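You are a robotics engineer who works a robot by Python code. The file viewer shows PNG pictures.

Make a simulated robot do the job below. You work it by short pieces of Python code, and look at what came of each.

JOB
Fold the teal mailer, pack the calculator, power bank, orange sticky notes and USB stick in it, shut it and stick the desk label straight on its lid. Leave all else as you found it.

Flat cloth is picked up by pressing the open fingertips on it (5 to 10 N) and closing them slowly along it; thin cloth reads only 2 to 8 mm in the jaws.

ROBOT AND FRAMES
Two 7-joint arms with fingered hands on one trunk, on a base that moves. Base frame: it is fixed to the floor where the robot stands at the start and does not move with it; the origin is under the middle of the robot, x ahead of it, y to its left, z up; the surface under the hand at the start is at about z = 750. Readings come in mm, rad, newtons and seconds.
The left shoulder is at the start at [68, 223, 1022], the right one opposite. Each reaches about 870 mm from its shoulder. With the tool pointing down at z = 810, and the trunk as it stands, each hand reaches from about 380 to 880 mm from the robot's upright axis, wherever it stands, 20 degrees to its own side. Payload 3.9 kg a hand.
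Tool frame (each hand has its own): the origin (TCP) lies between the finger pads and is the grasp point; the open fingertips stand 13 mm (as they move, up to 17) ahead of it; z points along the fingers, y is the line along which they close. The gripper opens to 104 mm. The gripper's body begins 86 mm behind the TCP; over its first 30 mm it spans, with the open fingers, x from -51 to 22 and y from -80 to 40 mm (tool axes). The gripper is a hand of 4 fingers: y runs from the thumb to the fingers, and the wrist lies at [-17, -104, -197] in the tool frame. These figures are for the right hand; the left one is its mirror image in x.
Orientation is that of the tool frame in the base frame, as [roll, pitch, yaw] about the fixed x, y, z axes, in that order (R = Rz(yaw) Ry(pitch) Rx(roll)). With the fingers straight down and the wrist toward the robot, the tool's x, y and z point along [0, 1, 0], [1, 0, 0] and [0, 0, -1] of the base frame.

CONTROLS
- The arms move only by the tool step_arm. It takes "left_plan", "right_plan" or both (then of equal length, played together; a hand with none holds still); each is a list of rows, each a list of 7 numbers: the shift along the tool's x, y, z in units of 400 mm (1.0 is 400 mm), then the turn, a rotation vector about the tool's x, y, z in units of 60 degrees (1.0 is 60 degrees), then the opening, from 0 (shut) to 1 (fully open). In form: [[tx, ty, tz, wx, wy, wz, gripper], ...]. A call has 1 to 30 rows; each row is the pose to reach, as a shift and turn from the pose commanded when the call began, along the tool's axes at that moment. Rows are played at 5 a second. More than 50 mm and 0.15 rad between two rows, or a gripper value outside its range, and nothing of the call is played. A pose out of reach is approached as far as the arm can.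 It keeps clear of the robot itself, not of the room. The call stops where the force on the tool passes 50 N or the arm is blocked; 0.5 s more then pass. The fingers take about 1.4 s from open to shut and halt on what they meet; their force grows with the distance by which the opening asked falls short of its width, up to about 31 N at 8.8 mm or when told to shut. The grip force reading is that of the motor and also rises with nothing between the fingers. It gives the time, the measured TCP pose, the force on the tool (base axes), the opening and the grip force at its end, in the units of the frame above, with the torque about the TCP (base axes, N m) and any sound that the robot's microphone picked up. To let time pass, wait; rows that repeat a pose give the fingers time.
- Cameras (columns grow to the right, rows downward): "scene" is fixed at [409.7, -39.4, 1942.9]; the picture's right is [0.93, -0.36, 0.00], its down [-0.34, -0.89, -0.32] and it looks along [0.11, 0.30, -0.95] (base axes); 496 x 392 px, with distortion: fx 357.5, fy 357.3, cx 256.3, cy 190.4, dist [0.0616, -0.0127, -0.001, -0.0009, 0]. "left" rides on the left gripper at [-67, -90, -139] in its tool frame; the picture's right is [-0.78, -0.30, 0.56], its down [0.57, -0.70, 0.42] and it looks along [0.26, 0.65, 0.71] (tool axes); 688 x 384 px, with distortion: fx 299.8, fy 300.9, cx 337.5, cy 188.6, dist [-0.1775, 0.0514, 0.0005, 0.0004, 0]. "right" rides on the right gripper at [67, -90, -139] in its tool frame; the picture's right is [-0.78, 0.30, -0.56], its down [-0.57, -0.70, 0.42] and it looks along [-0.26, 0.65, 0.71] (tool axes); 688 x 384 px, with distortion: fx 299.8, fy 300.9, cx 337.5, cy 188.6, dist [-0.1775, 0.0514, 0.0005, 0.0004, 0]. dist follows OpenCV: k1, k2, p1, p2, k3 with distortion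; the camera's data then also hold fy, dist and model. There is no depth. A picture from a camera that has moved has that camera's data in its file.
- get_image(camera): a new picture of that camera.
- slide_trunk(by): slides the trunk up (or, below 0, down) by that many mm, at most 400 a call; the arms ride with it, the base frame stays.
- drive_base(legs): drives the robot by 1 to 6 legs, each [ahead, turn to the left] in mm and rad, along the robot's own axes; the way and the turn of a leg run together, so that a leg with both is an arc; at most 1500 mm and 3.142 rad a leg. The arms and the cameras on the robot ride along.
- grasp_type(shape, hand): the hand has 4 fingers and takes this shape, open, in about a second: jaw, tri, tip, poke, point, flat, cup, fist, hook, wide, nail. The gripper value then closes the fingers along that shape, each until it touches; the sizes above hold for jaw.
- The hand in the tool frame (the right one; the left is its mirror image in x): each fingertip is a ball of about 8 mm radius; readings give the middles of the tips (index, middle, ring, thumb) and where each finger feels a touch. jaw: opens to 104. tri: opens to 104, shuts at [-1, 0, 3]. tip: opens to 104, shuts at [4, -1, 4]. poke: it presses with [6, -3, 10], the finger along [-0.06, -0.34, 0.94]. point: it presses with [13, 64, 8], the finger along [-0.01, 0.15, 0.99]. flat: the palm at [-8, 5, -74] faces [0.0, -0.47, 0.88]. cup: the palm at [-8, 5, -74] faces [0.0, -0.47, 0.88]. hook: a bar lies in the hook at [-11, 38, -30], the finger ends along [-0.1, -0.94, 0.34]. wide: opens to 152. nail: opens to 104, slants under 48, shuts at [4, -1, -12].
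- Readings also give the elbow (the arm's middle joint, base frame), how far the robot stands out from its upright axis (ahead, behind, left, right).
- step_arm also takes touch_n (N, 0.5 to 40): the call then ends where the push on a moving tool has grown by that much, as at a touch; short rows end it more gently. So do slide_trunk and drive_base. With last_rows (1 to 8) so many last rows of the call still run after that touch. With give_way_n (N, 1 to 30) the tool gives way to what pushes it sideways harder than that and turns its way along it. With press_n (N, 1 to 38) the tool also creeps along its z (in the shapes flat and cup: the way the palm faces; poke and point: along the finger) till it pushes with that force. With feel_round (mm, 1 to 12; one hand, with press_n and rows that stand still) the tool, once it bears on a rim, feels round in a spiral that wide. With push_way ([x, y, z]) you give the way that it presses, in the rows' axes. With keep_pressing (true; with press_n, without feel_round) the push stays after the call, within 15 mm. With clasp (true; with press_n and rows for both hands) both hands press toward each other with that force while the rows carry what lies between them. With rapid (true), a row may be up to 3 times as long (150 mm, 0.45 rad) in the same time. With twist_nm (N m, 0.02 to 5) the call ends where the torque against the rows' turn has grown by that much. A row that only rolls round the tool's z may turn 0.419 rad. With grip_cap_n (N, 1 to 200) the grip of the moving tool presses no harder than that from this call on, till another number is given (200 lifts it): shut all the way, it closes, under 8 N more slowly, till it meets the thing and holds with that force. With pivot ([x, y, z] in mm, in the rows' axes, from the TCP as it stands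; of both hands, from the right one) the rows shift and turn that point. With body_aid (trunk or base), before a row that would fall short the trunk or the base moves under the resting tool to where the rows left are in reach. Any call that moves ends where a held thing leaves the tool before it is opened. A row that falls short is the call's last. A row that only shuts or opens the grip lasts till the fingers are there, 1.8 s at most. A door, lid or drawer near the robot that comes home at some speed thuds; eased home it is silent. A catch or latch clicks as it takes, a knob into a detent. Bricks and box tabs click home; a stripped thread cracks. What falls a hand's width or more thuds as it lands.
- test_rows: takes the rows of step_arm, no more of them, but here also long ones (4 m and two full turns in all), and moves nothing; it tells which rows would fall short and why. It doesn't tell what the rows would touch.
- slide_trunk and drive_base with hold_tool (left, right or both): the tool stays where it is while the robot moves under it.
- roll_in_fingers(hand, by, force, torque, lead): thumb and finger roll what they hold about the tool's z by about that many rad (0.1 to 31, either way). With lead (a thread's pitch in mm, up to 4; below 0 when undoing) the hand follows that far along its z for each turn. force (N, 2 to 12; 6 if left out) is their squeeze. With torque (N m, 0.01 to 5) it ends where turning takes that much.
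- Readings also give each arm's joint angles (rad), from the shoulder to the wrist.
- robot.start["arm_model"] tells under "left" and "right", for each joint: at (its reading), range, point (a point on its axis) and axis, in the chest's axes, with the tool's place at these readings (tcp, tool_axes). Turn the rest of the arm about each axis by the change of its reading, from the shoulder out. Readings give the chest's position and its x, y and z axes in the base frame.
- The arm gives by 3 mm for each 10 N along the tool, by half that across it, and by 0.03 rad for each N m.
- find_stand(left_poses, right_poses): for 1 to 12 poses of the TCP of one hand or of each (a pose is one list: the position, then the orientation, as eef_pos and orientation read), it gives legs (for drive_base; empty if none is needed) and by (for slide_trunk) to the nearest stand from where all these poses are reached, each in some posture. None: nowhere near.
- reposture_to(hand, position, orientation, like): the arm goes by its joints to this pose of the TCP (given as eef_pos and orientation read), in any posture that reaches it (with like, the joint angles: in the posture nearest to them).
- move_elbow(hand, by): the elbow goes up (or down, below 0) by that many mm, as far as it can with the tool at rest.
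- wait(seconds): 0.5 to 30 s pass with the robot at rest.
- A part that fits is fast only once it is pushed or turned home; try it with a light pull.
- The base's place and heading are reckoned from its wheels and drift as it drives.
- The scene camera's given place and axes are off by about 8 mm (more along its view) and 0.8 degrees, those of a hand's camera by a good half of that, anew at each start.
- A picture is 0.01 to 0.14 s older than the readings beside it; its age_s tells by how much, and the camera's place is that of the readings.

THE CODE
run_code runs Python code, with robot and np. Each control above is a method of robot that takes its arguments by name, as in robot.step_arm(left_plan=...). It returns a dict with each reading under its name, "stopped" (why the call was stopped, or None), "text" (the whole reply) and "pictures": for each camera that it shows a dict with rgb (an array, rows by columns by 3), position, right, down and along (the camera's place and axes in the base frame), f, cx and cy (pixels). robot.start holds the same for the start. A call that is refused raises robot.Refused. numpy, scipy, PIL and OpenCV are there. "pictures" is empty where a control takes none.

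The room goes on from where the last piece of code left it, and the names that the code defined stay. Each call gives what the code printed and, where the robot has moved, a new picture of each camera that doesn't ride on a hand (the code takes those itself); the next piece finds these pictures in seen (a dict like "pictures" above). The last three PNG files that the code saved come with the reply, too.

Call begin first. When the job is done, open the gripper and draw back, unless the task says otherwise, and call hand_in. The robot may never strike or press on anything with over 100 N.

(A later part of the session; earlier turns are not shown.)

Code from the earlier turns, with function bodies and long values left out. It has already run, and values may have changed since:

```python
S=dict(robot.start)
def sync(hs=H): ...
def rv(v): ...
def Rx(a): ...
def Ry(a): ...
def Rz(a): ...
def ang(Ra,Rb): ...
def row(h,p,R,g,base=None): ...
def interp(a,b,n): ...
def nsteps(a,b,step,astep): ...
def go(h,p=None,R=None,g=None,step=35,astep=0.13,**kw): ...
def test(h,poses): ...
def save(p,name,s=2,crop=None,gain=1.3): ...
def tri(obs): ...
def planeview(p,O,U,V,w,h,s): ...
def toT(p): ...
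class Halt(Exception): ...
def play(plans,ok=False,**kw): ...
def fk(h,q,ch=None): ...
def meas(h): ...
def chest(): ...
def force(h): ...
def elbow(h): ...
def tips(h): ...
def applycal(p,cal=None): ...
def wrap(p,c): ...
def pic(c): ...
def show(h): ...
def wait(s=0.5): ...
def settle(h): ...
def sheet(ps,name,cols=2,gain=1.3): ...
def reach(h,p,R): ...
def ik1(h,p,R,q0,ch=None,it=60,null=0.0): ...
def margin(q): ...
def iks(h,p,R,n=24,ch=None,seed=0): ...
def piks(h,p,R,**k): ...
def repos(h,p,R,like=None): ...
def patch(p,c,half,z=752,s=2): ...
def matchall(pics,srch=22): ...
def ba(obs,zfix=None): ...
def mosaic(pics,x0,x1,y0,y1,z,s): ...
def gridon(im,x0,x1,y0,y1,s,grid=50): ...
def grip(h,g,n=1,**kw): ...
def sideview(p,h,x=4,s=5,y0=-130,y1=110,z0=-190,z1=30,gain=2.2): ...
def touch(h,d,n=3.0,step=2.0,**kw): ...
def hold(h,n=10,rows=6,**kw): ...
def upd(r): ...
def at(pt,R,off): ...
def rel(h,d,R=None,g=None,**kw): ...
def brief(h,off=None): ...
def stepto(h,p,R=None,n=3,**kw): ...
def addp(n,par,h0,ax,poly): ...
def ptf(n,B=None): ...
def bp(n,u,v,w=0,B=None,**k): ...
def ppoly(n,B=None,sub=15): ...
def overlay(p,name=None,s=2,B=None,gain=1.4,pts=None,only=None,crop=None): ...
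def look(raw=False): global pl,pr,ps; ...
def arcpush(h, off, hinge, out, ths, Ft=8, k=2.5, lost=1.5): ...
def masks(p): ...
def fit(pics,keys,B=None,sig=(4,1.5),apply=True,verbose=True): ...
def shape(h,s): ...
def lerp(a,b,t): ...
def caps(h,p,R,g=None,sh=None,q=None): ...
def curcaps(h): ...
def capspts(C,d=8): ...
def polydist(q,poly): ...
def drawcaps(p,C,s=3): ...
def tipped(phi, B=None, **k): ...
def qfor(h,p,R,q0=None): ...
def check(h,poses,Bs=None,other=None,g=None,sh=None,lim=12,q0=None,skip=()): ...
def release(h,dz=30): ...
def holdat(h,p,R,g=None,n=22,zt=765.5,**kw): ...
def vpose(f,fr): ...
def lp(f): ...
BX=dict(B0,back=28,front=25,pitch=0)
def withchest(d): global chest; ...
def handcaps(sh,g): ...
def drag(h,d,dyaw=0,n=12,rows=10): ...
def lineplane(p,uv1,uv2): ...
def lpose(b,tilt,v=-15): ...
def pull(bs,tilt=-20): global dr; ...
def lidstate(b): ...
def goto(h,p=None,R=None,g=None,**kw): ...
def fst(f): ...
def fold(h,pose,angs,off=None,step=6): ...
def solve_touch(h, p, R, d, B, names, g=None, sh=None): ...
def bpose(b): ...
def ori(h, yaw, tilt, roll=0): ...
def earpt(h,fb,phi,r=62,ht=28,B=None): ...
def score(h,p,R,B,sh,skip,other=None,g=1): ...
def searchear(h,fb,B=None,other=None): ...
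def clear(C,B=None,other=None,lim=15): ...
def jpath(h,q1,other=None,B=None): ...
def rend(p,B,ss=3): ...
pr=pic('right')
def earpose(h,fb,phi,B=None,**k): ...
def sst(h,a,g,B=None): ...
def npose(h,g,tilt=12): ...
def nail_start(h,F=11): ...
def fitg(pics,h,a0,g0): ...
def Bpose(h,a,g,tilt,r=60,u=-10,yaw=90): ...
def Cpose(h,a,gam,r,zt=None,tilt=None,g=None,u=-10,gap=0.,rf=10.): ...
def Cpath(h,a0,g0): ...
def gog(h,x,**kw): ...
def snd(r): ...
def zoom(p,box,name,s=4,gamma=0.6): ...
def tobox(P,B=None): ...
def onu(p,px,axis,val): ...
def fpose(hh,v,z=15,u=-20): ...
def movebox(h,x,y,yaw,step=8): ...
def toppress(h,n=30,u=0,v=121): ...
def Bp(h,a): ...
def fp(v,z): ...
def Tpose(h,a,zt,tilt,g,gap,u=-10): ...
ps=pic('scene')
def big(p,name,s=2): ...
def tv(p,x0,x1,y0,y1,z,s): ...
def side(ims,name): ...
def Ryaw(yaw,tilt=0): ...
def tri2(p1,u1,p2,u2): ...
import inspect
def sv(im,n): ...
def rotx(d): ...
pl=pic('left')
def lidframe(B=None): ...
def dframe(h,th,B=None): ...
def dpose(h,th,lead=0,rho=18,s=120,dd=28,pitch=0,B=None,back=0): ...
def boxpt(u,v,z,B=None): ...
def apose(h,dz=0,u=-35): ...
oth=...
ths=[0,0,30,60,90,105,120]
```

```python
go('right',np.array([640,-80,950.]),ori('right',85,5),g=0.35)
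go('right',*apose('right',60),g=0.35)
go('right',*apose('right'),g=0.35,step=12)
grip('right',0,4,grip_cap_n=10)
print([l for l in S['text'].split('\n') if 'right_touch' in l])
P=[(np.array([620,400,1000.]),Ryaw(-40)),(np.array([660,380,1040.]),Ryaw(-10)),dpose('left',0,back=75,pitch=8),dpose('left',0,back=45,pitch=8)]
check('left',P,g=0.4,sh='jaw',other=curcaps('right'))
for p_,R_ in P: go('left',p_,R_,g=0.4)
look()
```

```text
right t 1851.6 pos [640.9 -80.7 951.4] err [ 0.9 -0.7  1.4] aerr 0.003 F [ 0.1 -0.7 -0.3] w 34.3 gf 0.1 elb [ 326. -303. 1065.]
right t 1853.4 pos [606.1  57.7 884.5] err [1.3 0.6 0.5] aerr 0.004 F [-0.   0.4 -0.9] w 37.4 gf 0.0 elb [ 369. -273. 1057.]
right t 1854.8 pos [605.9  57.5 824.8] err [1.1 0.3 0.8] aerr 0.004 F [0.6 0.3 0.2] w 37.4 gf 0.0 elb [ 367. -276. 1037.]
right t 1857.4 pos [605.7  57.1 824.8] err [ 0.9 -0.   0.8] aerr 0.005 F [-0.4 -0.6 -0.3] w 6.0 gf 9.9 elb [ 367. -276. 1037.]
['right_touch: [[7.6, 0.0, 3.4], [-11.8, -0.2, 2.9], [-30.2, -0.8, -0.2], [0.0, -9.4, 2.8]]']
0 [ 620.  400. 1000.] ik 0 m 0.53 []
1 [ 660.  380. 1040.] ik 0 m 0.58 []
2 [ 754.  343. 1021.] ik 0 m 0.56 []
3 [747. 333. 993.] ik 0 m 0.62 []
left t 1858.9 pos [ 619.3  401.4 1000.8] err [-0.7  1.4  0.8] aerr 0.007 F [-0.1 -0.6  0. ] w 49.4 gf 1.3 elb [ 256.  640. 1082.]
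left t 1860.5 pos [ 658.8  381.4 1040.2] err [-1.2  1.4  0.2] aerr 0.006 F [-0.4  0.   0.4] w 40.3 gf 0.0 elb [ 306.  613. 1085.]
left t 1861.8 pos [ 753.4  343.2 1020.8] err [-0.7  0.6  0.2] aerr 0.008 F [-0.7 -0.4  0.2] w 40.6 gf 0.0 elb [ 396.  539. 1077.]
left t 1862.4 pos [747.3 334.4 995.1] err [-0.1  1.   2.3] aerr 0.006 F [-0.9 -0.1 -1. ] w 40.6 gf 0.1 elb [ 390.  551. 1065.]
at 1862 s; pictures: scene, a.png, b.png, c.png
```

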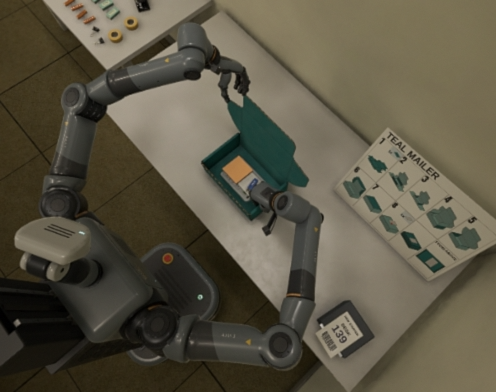

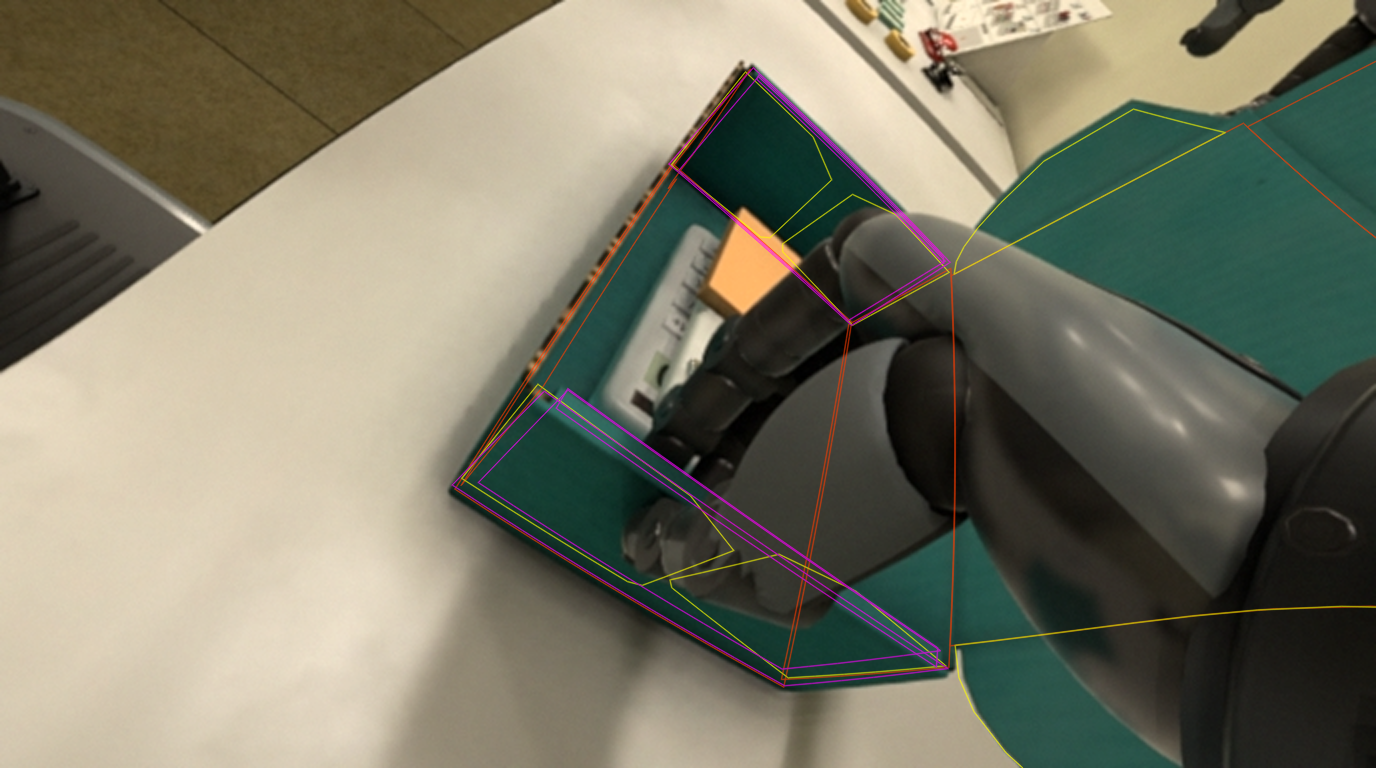

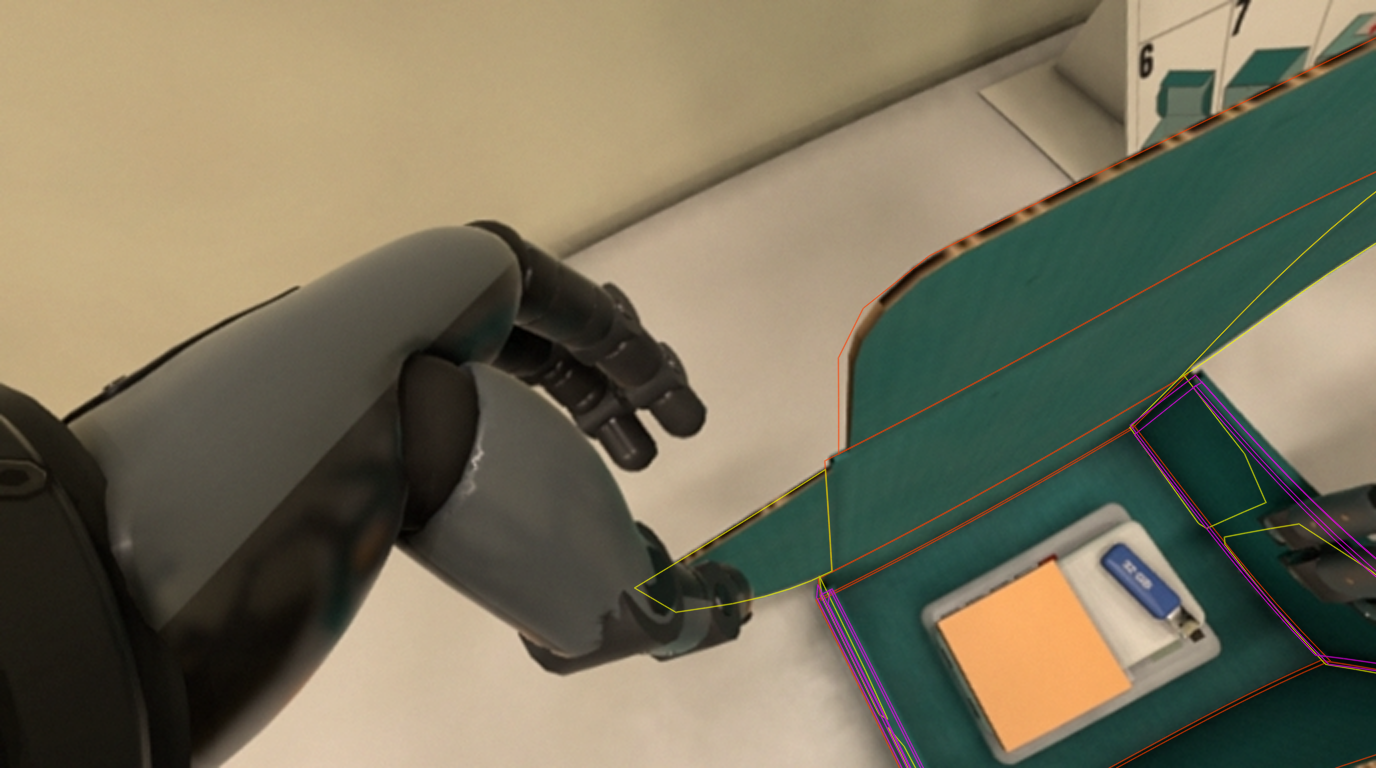

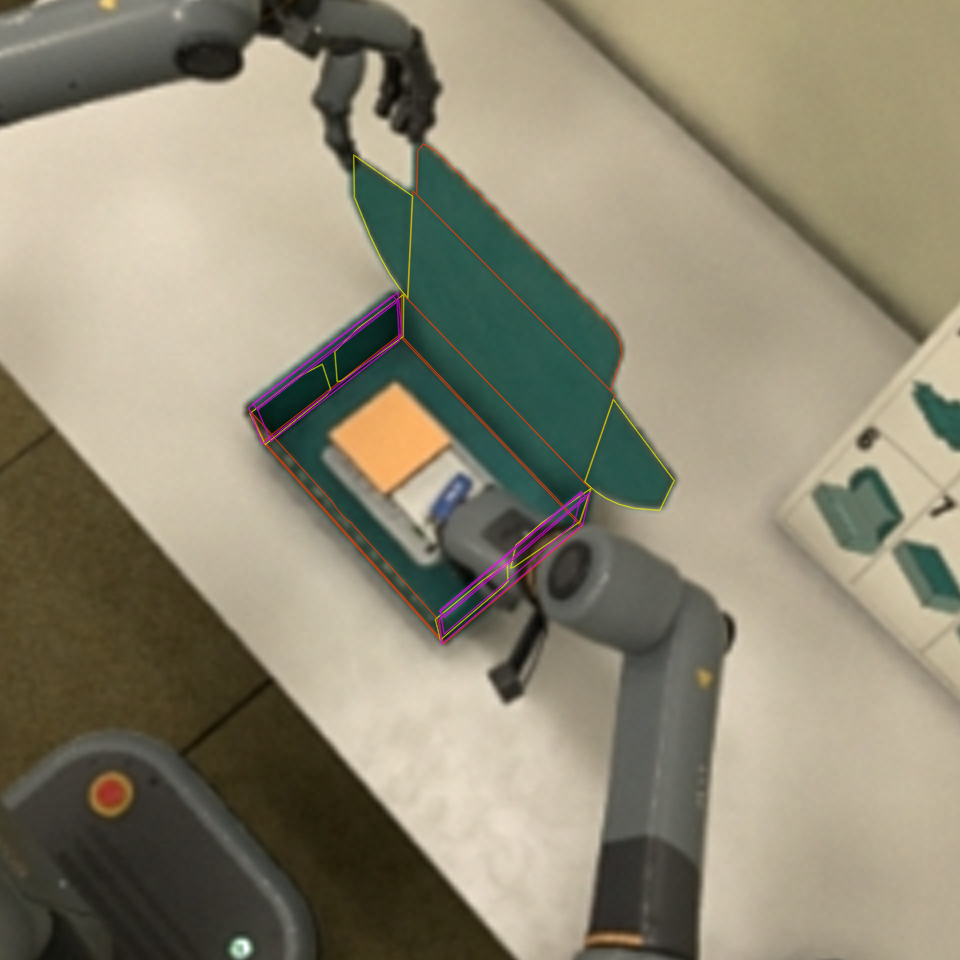

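```python
go('left',*dpose('left',0,pitch=8),g=0.4,step=10)
grip('left',0,4,grip_cap_n=18)
def tch(h): return [l for l in S['text'].split('\n') if h+'_touch' in l]
print(tch('left'),force('left'),force('right'),S['right_gripper_force'])
def swing(h,ths,lead=6,**k):
    for t in ths:
        p_,R_=dpose(h,t,lead=min(t*0.5,lead),pitch=8,**k)
        r=go(h,p_,R_,step=8,astep=0.06)
        print('   th',t,'torque',S[h+'_ft_torque'],'other F',force('right' if h=='left' else 'left'),tch(h))
swing('left',[15,30,45])
BX['dustL']=45
look()
```

```text
left t 1863.8 pos [737.7 320.7 951.4] err [0.4 1.  0.2] aerr 0.006 F [-0.   0.4 -0.6] w 40.6 gf 0.1 elb [ 380.  564. 1052.]
left t 1866.1 pos [738.  320.2 951.6] err [0.7 0.6 0.4] aerr 0.007 F [0.  0.  1.6] w 0.0 gf 18.1 elb [ 380.  564. 1052.]
['left_touch: [[-6.7, -2.7, 5.3], [10.8, -2.5, 5.5], [30.1, -3.1, 1.2], [0.7, -4.8, 2.3]]'] [0.  0.  1.6] [-0.05  0.44  0.6 ] 10.3
left t 1867.8 pos [729.1 320.6 952.1] err [-1.   1.8  0.3] aerr 0.006 F [ 1.4  1.6 -0.2] w 0.0 gf 18.2 elb [ 374.  572. 1060.]
   th 15 torque [0.03, -0.05, -0.12] other F [-0.28 -0.75  0.4 ] ['left_touch: [[-6.6, -2.2, 5.1], [11.0, -1.8, 5.3], [29.7, -0.4, 1.2], [-0.1, -6.4, 2.7]]']
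left t 1869.2 pos [724.4 317.4 952.7] err [1.1 1.4 0.3] aerr 0.008 F [ 0.4  2.6 -1. ] w 0.0 gf 18.3 elb [ 378.  568. 1070.]
   th 30 torque [0.03, -0.03, -0.13] other F [-0.06  0.13  0.  ] ['left_touch: [[-6.9, -3.0, 3.7], [10.6, -2.8, 3.9], [30.2, -0.9, 1.0], [0.1, -5.1, 2.2]]']
left t 1870.6 pos [718.5 313.1 952.6] err [ 0.9  1.6 -0.4] aerr 0.003 F [-0.6  0.3  1.6] w 0.0 gf 18.3 elb [ 387.  549. 1074.]
   th 45 torque [0.1, 0.01, -0.09] other F [ 0.38 -0.99  0.4 ] ['left_touch: [[-6.7, -1.7, 5.2], [11.0, -1.2, 4.3], [30.1, -2.2, 1.6], [-1.1, -5.2, 1.5]]']
at 1871 s; pictures: scene, a.png, b.png, c.png
```

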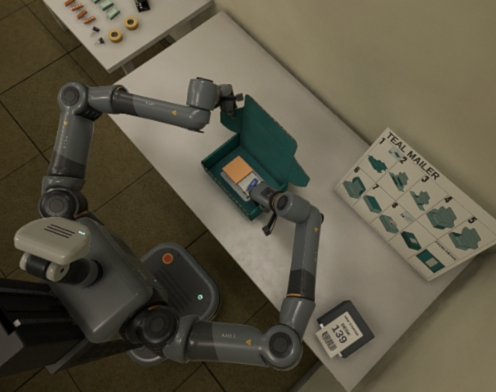

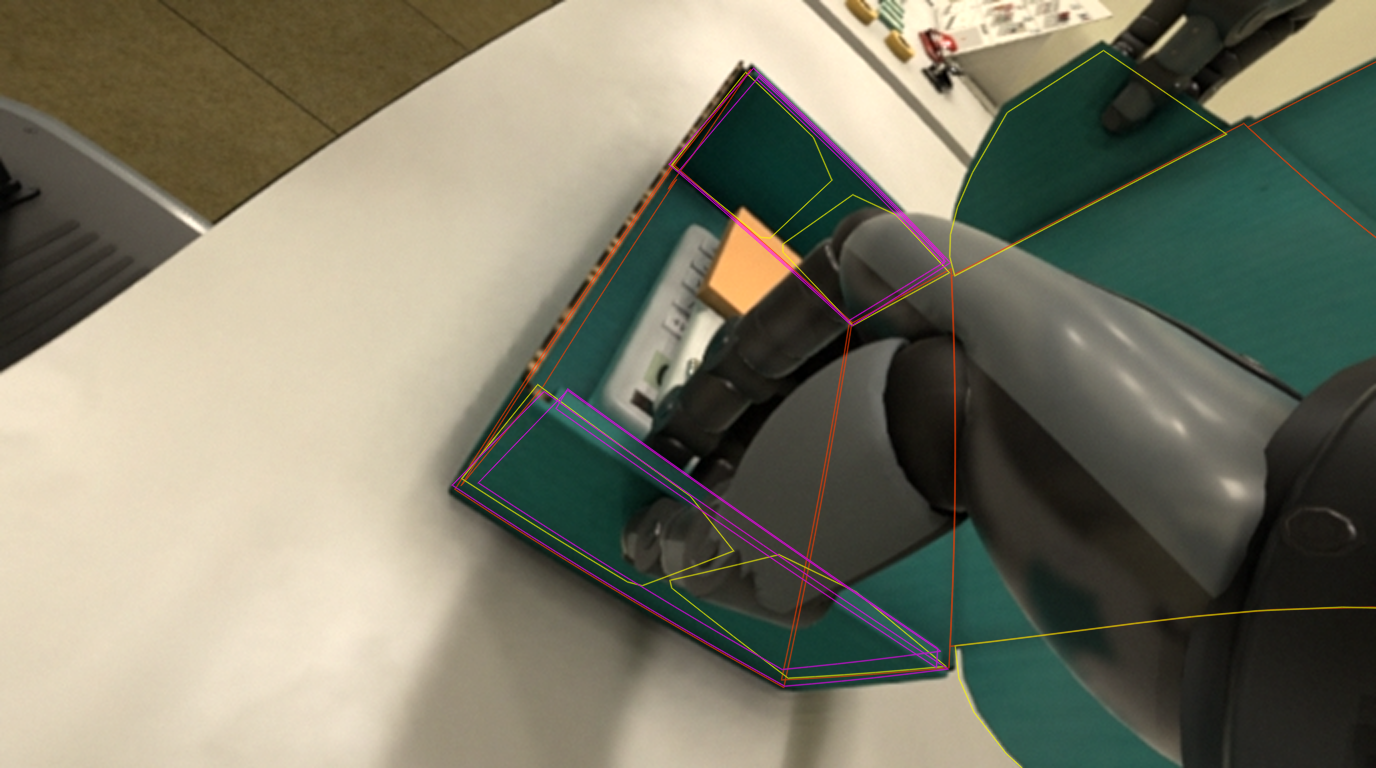

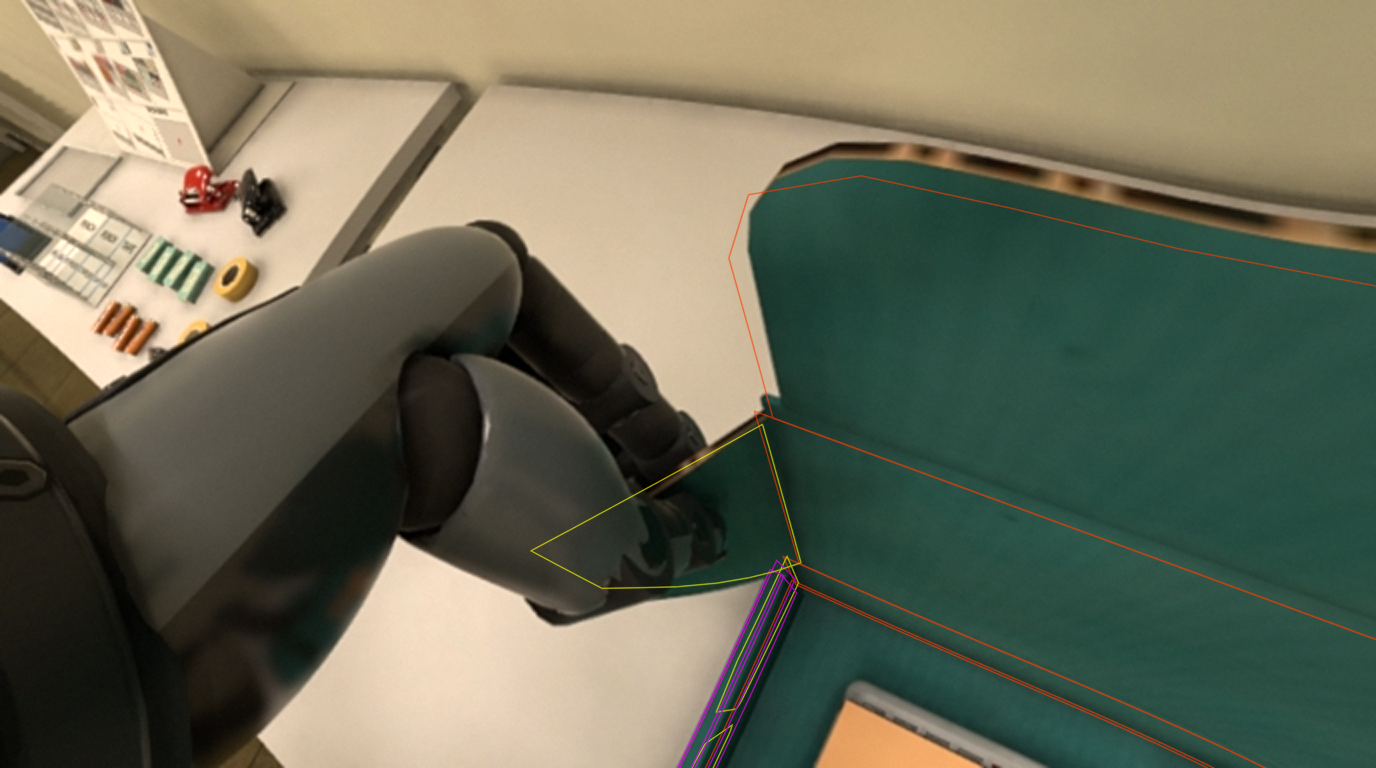

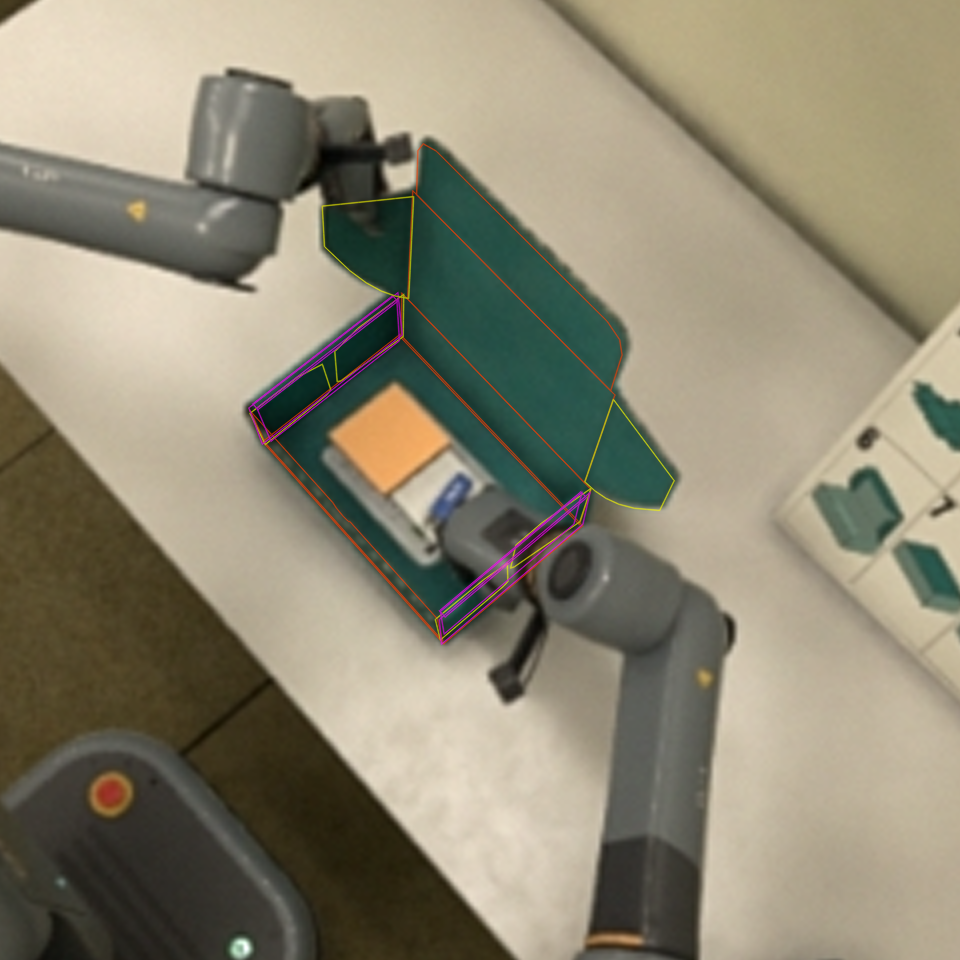

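```python
swing('left',[60,75,88,98],lead=3)
BX['dustL']=100
print(np.round(S['left_joint angles'],2), clear(curcaps('left'),lim=10))
look()
```

```text
left t 1871.8 pos [713.9 306.5 954.7] err [0.7 0.8 1.3] aerr 0.007 F [0.7 0.7 0.4] w 0.0 gf 18.3 elb [ 394.  535. 1085.]
   th 60 torque [0.05, -0.05, -0.07] other F [-0.02 -1.49  0.4 ] ['left_touch: [[-6.8, -1.1, 4.6], [10.5, -0.9, 4.5], [30.6, -2.2, -0.6], [-0.2, -5.0, 2.1]]']
left t 1873.7 pos [709.8 301.7 953.6] err [-0.5  2.7 -0. ] aerr 0.005 F [-0.3  0.1 -1.7] w 0.0 gf 17.9 elb [ 405.  509. 1101.]
   th 75 torque [0.05, 0.03, -0.11] other F [-0.71 -0.48  0.6 ] ['left_touch: [[-6.3, -1.3, 4.7], [11.6, -1.5, 4.9], [30.4, -1.1, -0.4], [0.3, -4.7, 1.6]]']
left t 1875.1 pos [709.3 294.6 953.7] err [-0.1  1.8  0. ] aerr 0.003 F [1.2 0.1 0. ] w 0.0 gf 18.0 elb [ 411.  477. 1127.]
   th 88 torque [0.02, 0.01, -0.1] other F [ 0.18 -0.39  0.7 ] ['left_touch: [[-7.0, -0.8, 4.8], [10.5, -0.7, 5.5], [29.5, -1.0, 0.6], [-0.5, -5.3, 1.9]]']
left t 1876.1 pos [709.7 289.1 954.8] err [0.1 1.2 1.1] aerr 0.008 F [ 0.3 -0.9 -1.6] w 0.0 gf 17.7 elb [ 412.  450. 1140.]
   th 98 torque [0.07, 0.07, -0.1] other F [-0.53  0.3   0.  ] ['left_touch: [[-6.9, -0.9, 4.8], [10.6, -0.9, 4.8], [30.1, -1.2, 0.6], [0.2, -5.1, 1.8]]']
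[ 2.    0.79 -1.62  1.49  1.7  -1.91  2.78] [(-4, 'thumb2', 'dustL'), (1, 'index2', 'dustL'), (1, 'middle2', 'dustL'), (1, 'ring2', 'dustL'), (5, 'thumb1', 'dustL')]
at 1876 s; pictures: scene, a.png, b.png, c.png
```

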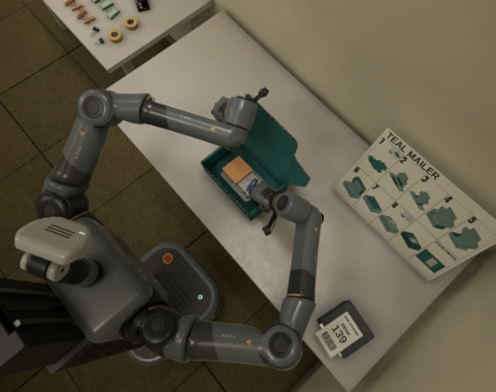

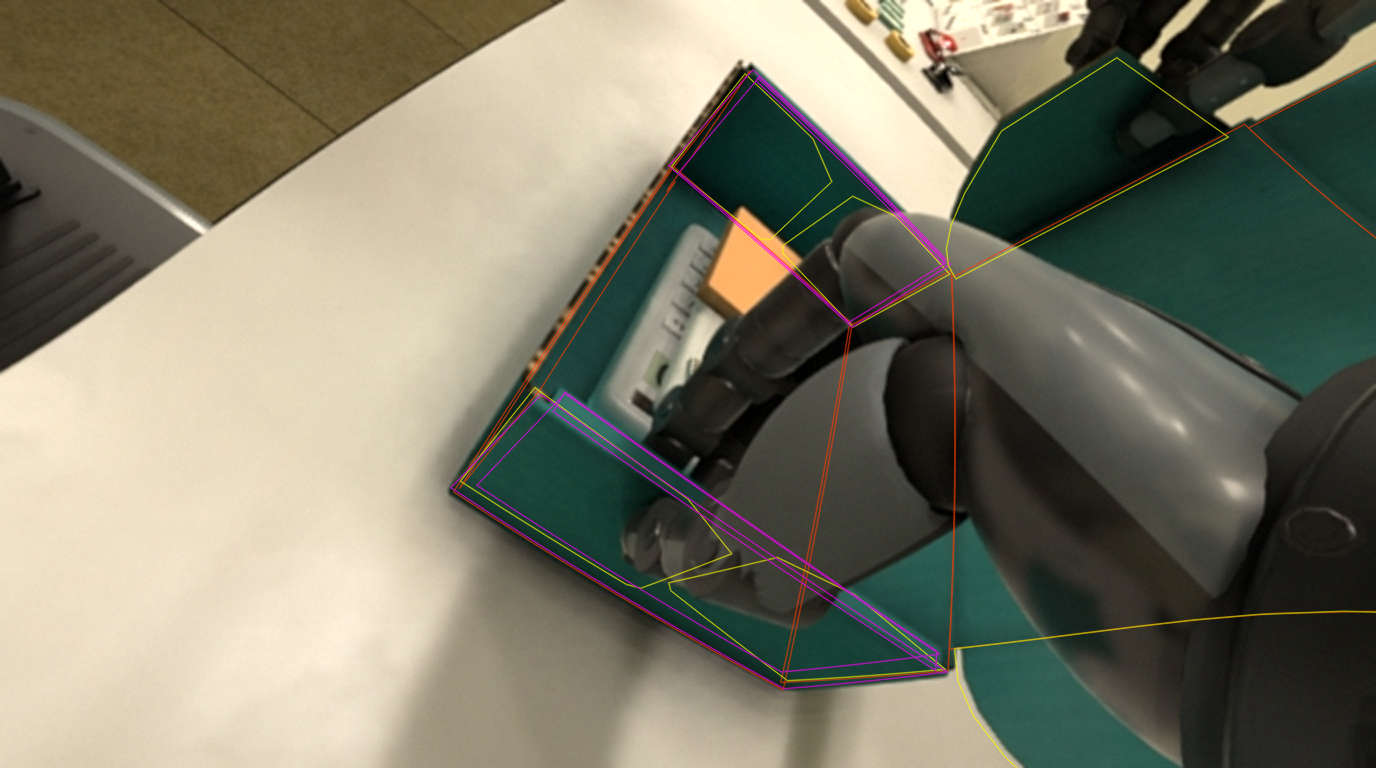

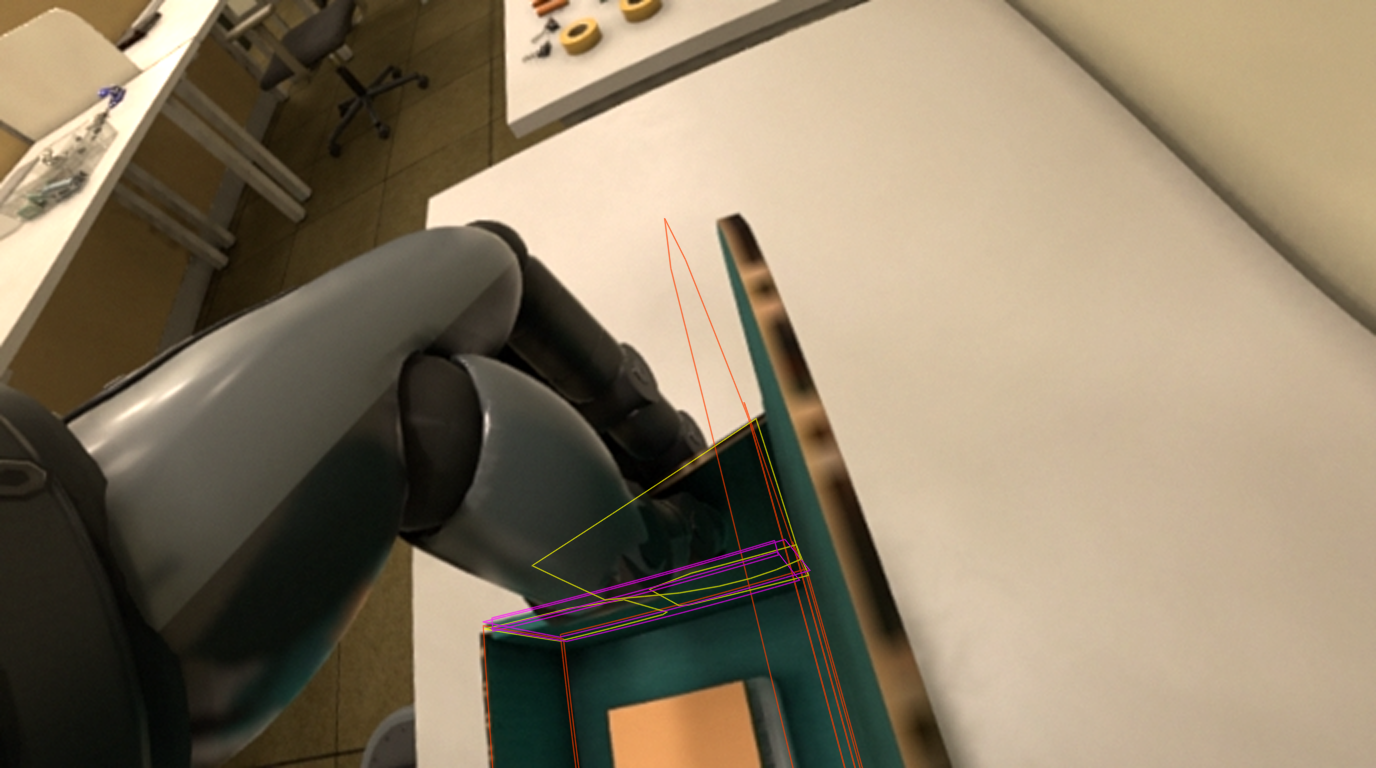

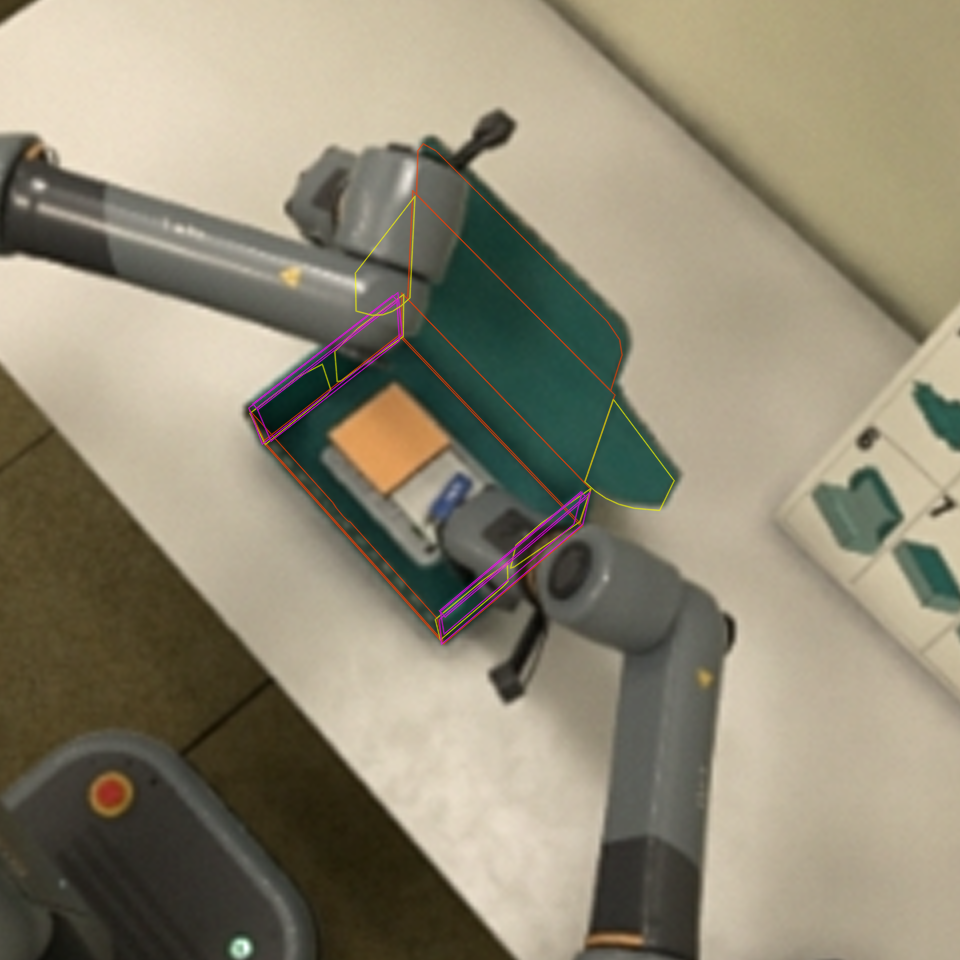

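```python
for t in [88,78,70]:
    go('left',*dpose('left',t,pitch=8),step=8,astep=0.08); print(S['left_ft_torque'])
grip('left',0.3,3)
go('left',*dpose('left',70,pitch=8,back=50),step=12)
go('left',*dpose('left',45,pitch=8,back=90),step=25)
go('left',np.array([690,390,1040.]),Ryaw(-10),step=30)
go('left',np.array([610,420,980.]),Ryaw(-60,10),step=30)
BX['dustL']=66
look()
fit([pl,pr,ps],['lid','dustL','tuck'])
look()
```

```text
left t 1877.1 pos [710.7 294.  955.2] err [1.3 1.3 1.5] aerr 0.005 F [ 0.7 -0.3 -2.6] w 0.0 gf 18.0 elb [ 397.  471. 1153.]
[0.06, -0.03, -0.05]
left t 1878.1 pos [710.4 297.1 954.6] err [ 0.5 -0.5  1. ] aerr 0.004 F [ 0.2  1.3 -1.4] w 0.0 gf 17.7 elb [ 388.  493. 1153.]
[0.07, 0.03, -0.02]
left t 1878.9 pos [712.  302.4 954.1] err [0.9 1.1 0.6] aerr 0.003 F [ 0.1 -0.5 -2.2] w 0.0 gf 18.2 elb [ 378.  508. 1150.]
[0.09, 0.0, 0.03]
left t 1880.7 pos [710.6 302.  954.9] err [-0.5  0.7  1.4] aerr 0.002 F [ 0.4 -0.6 -0.5] w 30.5 gf 0.1 elb [ 378.  508. 1150.]
left t 1882.2 pos [ 703.6  315.  1002.1] err [0.2 1.9 0.6] aerr 0.003 F [-0.9 -0.5  0.7] w 30.5 gf 0.1 elb [ 367.  515. 1164.]
left t 1883.4 pos [ 714.7  340.6 1041. ] err [0.  0.7 2.7] aerr 0.006 F [ 0.4  0.7 -0.1] w 30.5 gf 0.1 elb [ 343.  545. 1155.]
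left t 1885.5 pos [ 690.4  391.  1041.4] err [0.4 1.  1.4] aerr 0.003 F [-0.2  0.1  0.2] w 30.5 gf 0.0 elb [ 299.  595. 1131.]
left t 1888.0 pos [609.1 422.1 979.6] err [-0.9  2.1 -0.4] aerr 0.002 F [-0.7  0.2  0.2] w 30.5 gf 0.1 elb [ 219.  642. 1097.]
{'lid': np.float64(0.2), 'dustL': np.float64(61.1), 'tuck': np.float64(-4.8)} sens [11.4  0.9  2.7]
at 1888 s; pictures: scene, a.png, b.png, c.png
```

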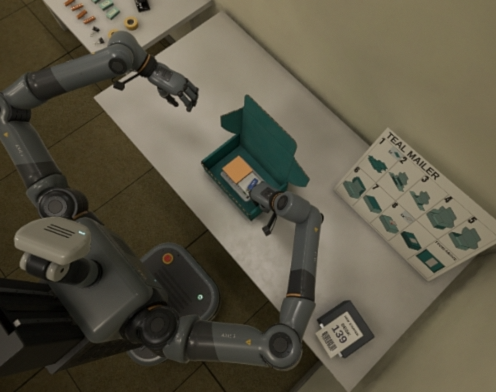

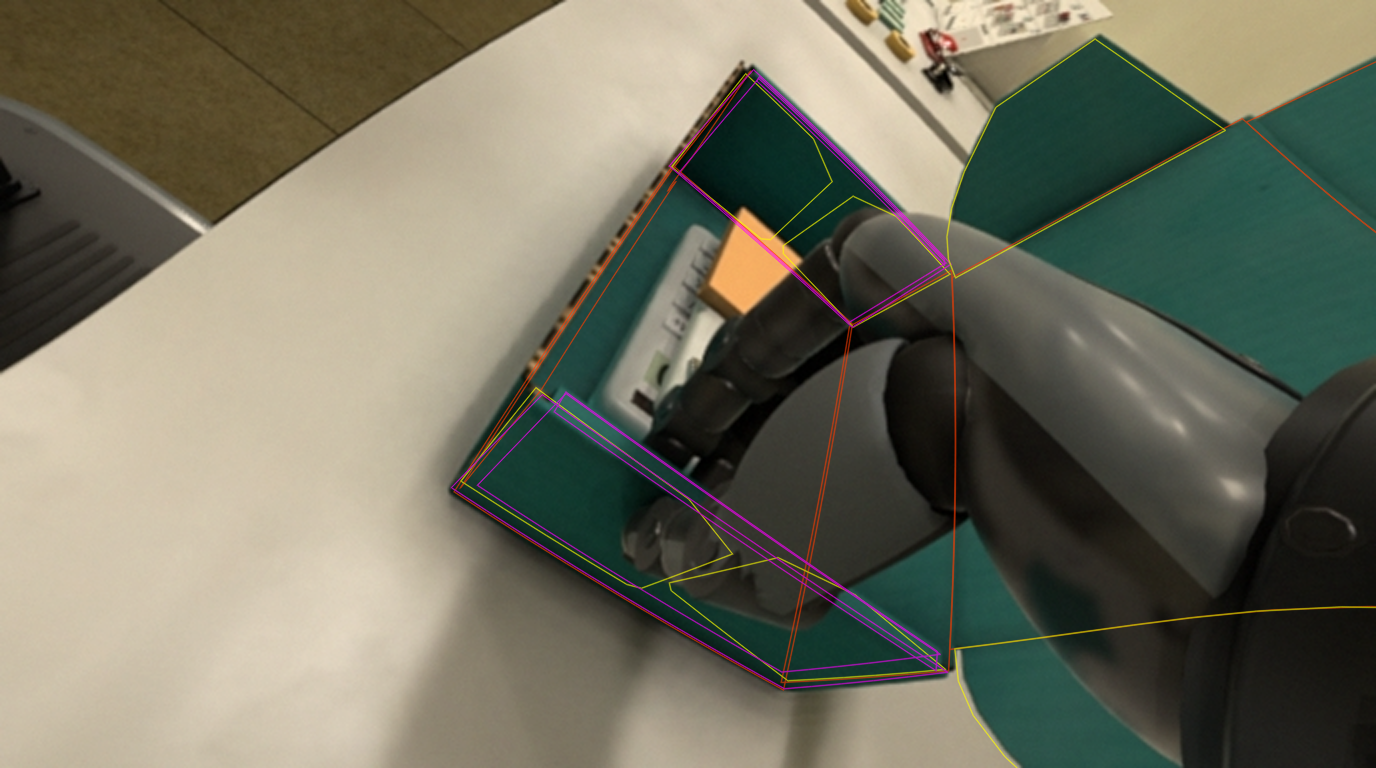

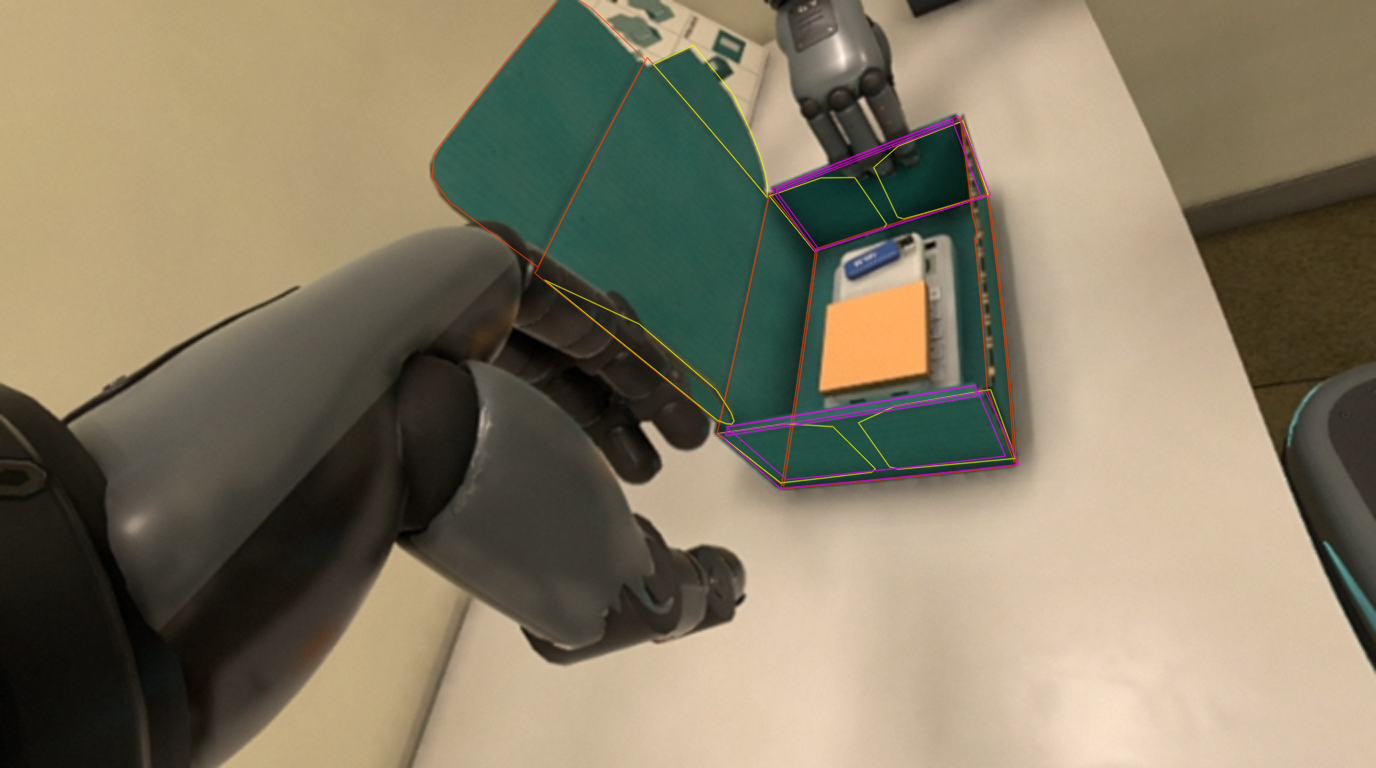

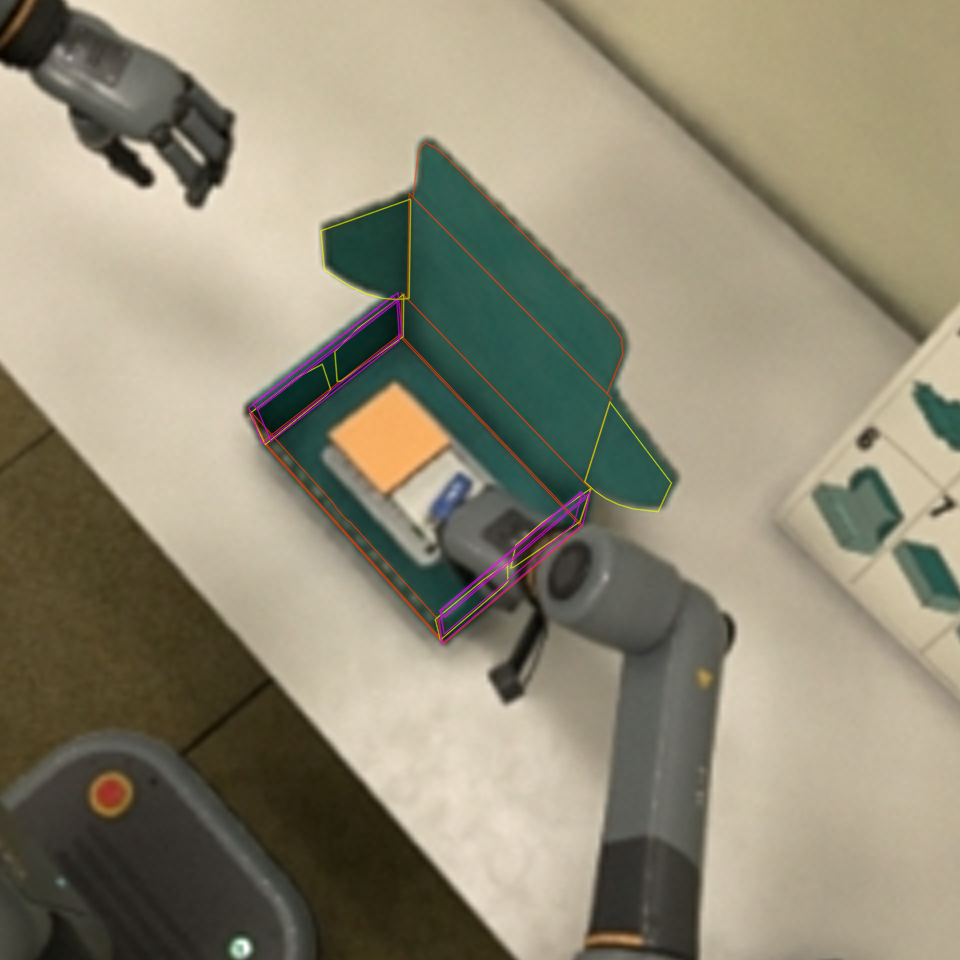

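```python
grip('right',0.35,3)
go('right',*apose('right',70),step=15)
go('right',np.array([600,-90,960.]),ori('right',65,10))
for th in [0,50,100]:
    print(th); piks('right',*dpose('right',th,pitch=8))
print('park'); piks('right',np.array([610,-60,1000.]),ori('right',30,10))
print(np.round(S['right_joint angles'],2))
```

```text
right t 1889.8 pos [605.8  57.4 825.1] err [1.  0.3 1.1] aerr 0.007 F [0.1 0.4 0. ] w 36.7 gf 0.0 elb [ 367. -276. 1037.]
right t 1891.2 pos [606.4  58.3 893.7] err [ 1.6  1.2 -0.3] aerr 0.007 F [ 0.7 -0.8  0. ] w 36.7 gf 0.1 elb [ 367. -271. 1058.]
right t 1892.7 pos [598.6 -89.6 963. ] err [-1.4  0.4  3. ] aerr 0.007 F [0.1 0.3 0. ] w 36.7 gf 0.0 elb [ 237. -334. 1074.]
0
[ 1.44  1.09 -0.97  1.64  1.55 -1.36  1.  ] m 0.65 elb [ 401. -243. 1039.] wr [ 670.  -45. 1150.]
[ 1.56  1.1  -1.16  1.25 -1.41  1.29 -2.53] m 0.48 elb [ 401. -236. 1061.] wr [ 670.  -45. 1150.]
[ 2.27 -0.34  2.21  1.64  1.76  1.47  2.44] m 0.06 elb [ 370.  134. 1101.] wr [ 670.  -45. 1150.]
[ 2.12 -0.36  1.92  1.26 -1.26 -1.56 -0.31] m 0.04 elb [ 385.  129. 1075.] wr [ 670.  -45. 1150.]
50
[ 1.95  1.08 -1.58  1.45 -1.58  1.46 -1.42] m 0.55 elb [ 389. -204. 1138.] wr [ 615.   52. 1153.]
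[ 1.87  1.11 -1.48  1.84  1.47 -1.51  2.08] m 0.49 elb [ 390. -217. 1122.] wr [ 615.   53. 1153.]
100
[ 2.16  0.67 -1.91  1.08 -1.32  1.79 -0.68] m 0.22 elb [ 413.  -86. 1170.] wr [ 653.  158. 1151.]
[ 2.26  0.67 -1.95  1.47  1.97 -1.7   2.8 ] m 0.20 elb [ 396.  -79. 1194.] wr [ 653.  158. 1151.]
park
[-0.29  2.06  0.74  2.13  1.96 -0.84  0.33] m 0.38 elb [ 198. -316. 1122.] wr [ 500. -143. 1175.]
[ 0.71  1.56 -0.12  2.22  1.64 -1.21  0.44] m 0.30 elb [ 257. -342. 1016.] wr [ 500. -143. 1175.]
[ 0.12  2.46 -0.09  1.93 -0.31  0.6   2.59] m 0.11 elb [ 172. -252. 1202.] wr [ 499. -143. 1175.]
[ 2.52 -0.35  2.12  1.88 -1.31 -1.62 -1.4 ] m 0.06 elb [ 321.  148. 1150.] wr [ 500. -143. 1175.]
[ 2.59 -0.35  2.28  2.25  1.84  1.59  1.39] m 0.06 elb [ 308.  153. 1157.] wr [ 499. -143. 1175.]
[ 1.4   1.78 -1.28  1.72 -0.61  1.1   2.14]
at 1893 s; pictures: scene
```

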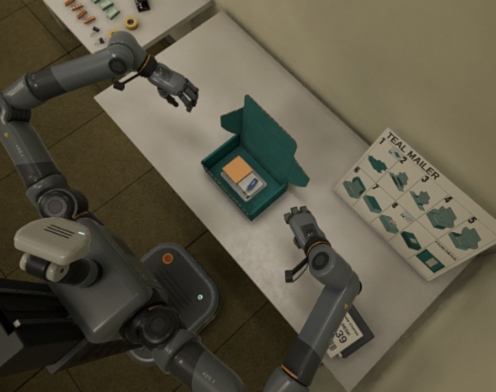

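```python
pt=np.array([610,-120,980.]); Rt=ori('right',55,10)
L=iks('right',pt,Rt)
for q,_ in L: print(np.round(q,2))
q1=[q for q,_ in L if q[4]>0.5 and q[5]<-0.5 and q[0]>0][0]
q0=np.array(S['right_joint angles'])
print(jpath('right',q1,other=curcaps('left')))
for s in np.linspace(0,1,9):
    o=fk('right',q0+(q1-q0)*s); print(np.round(o[0]), np.round(o[2][3]))
```

```text
[ 1.37  1.83 -1.22  1.7  -0.67  1.08  2.28]
[ 0.55  1.42  0.09  1.95  1.96 -1.38 -0.26]
[-0.26  2.15  0.24  1.65 -0.3   0.98  2.06]
[-0.51  2.06  0.84  1.8   2.52 -1.01 -0.59]
[2.49 0.07 2.28 2.   1.56 1.75 0.93]
[ 2.4   0.04  2.18  1.62 -1.43 -1.83 -1.84]
[]
[599. -90. 962.] [ 238. -335. 1076.]
[ 649.  -36. 1054.] [ 248. -334. 1069.]
[ 691.  -30. 1142.] [ 258. -334. 1060.]
[ 730.  -64. 1196.] [ 265. -335. 1048.]
[ 760. -112. 1197.] [ 270. -335. 1035.]
[ 770. -147. 1152.] [ 272. -337. 1020.]
[ 749. -154. 1083.] [ 272. -338. 1004.]
[ 693. -139. 1020.] [ 269. -340.  988.]
[ 610. -120.  980.] [ 262. -342.  970.]
at 1893 s; pictures: none, as the robot has not moved
```

```python
go('right',np.array([590,-130,975.]),ori('right',65,10))
r=repos('right',pt,Rt,q1)
P=[(np.array([590,330,930.]),ori('left',80,5)),apose('left',60,-45),apose('left',0,-45)]
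check('left',P,g=0.35,sh='jaw',other=curcaps('right'),lim=20)
```

```text
right t 1893.6 pos [ 590.5 -128.3  973.8] err [ 0.5  1.7 -1.2] aerr 0.006 F [-0.   0.4  0.1] w 36.7 gf 0.1 elb [ 218. -336. 1079.]
right t 1897.8 pos [ 610.4 -120.5  980.4] err [ 0.4 -0.5  0.4] aerr 0.002 F [ 0.2 -0.8  0.6] w 36.7 gf 0.0 elb [ 233. -344. 1028.]
  q [0.572, 1.646, -0.056, 1.937, 2.15, -1.204, -0.354]
0 [590. 330. 930.] ik 0 m 0.46 []
1 [596. 299. 884.] ik 0 m 0.60 []
2 [596. 299. 824.] ik 0 m 0.56 [(12, 'thumb2', 'sideL'), (14, 'index2', 'innerL'), (14, 'middle2', 'innerL'), (14, 'ring2', 'innerL'), (15, 'thumb2', 'earFL'), (15, 'thumb2', 'stripL'), (17, 'ring2', 'stripL')]
at 1898 s; pictures: scene
```

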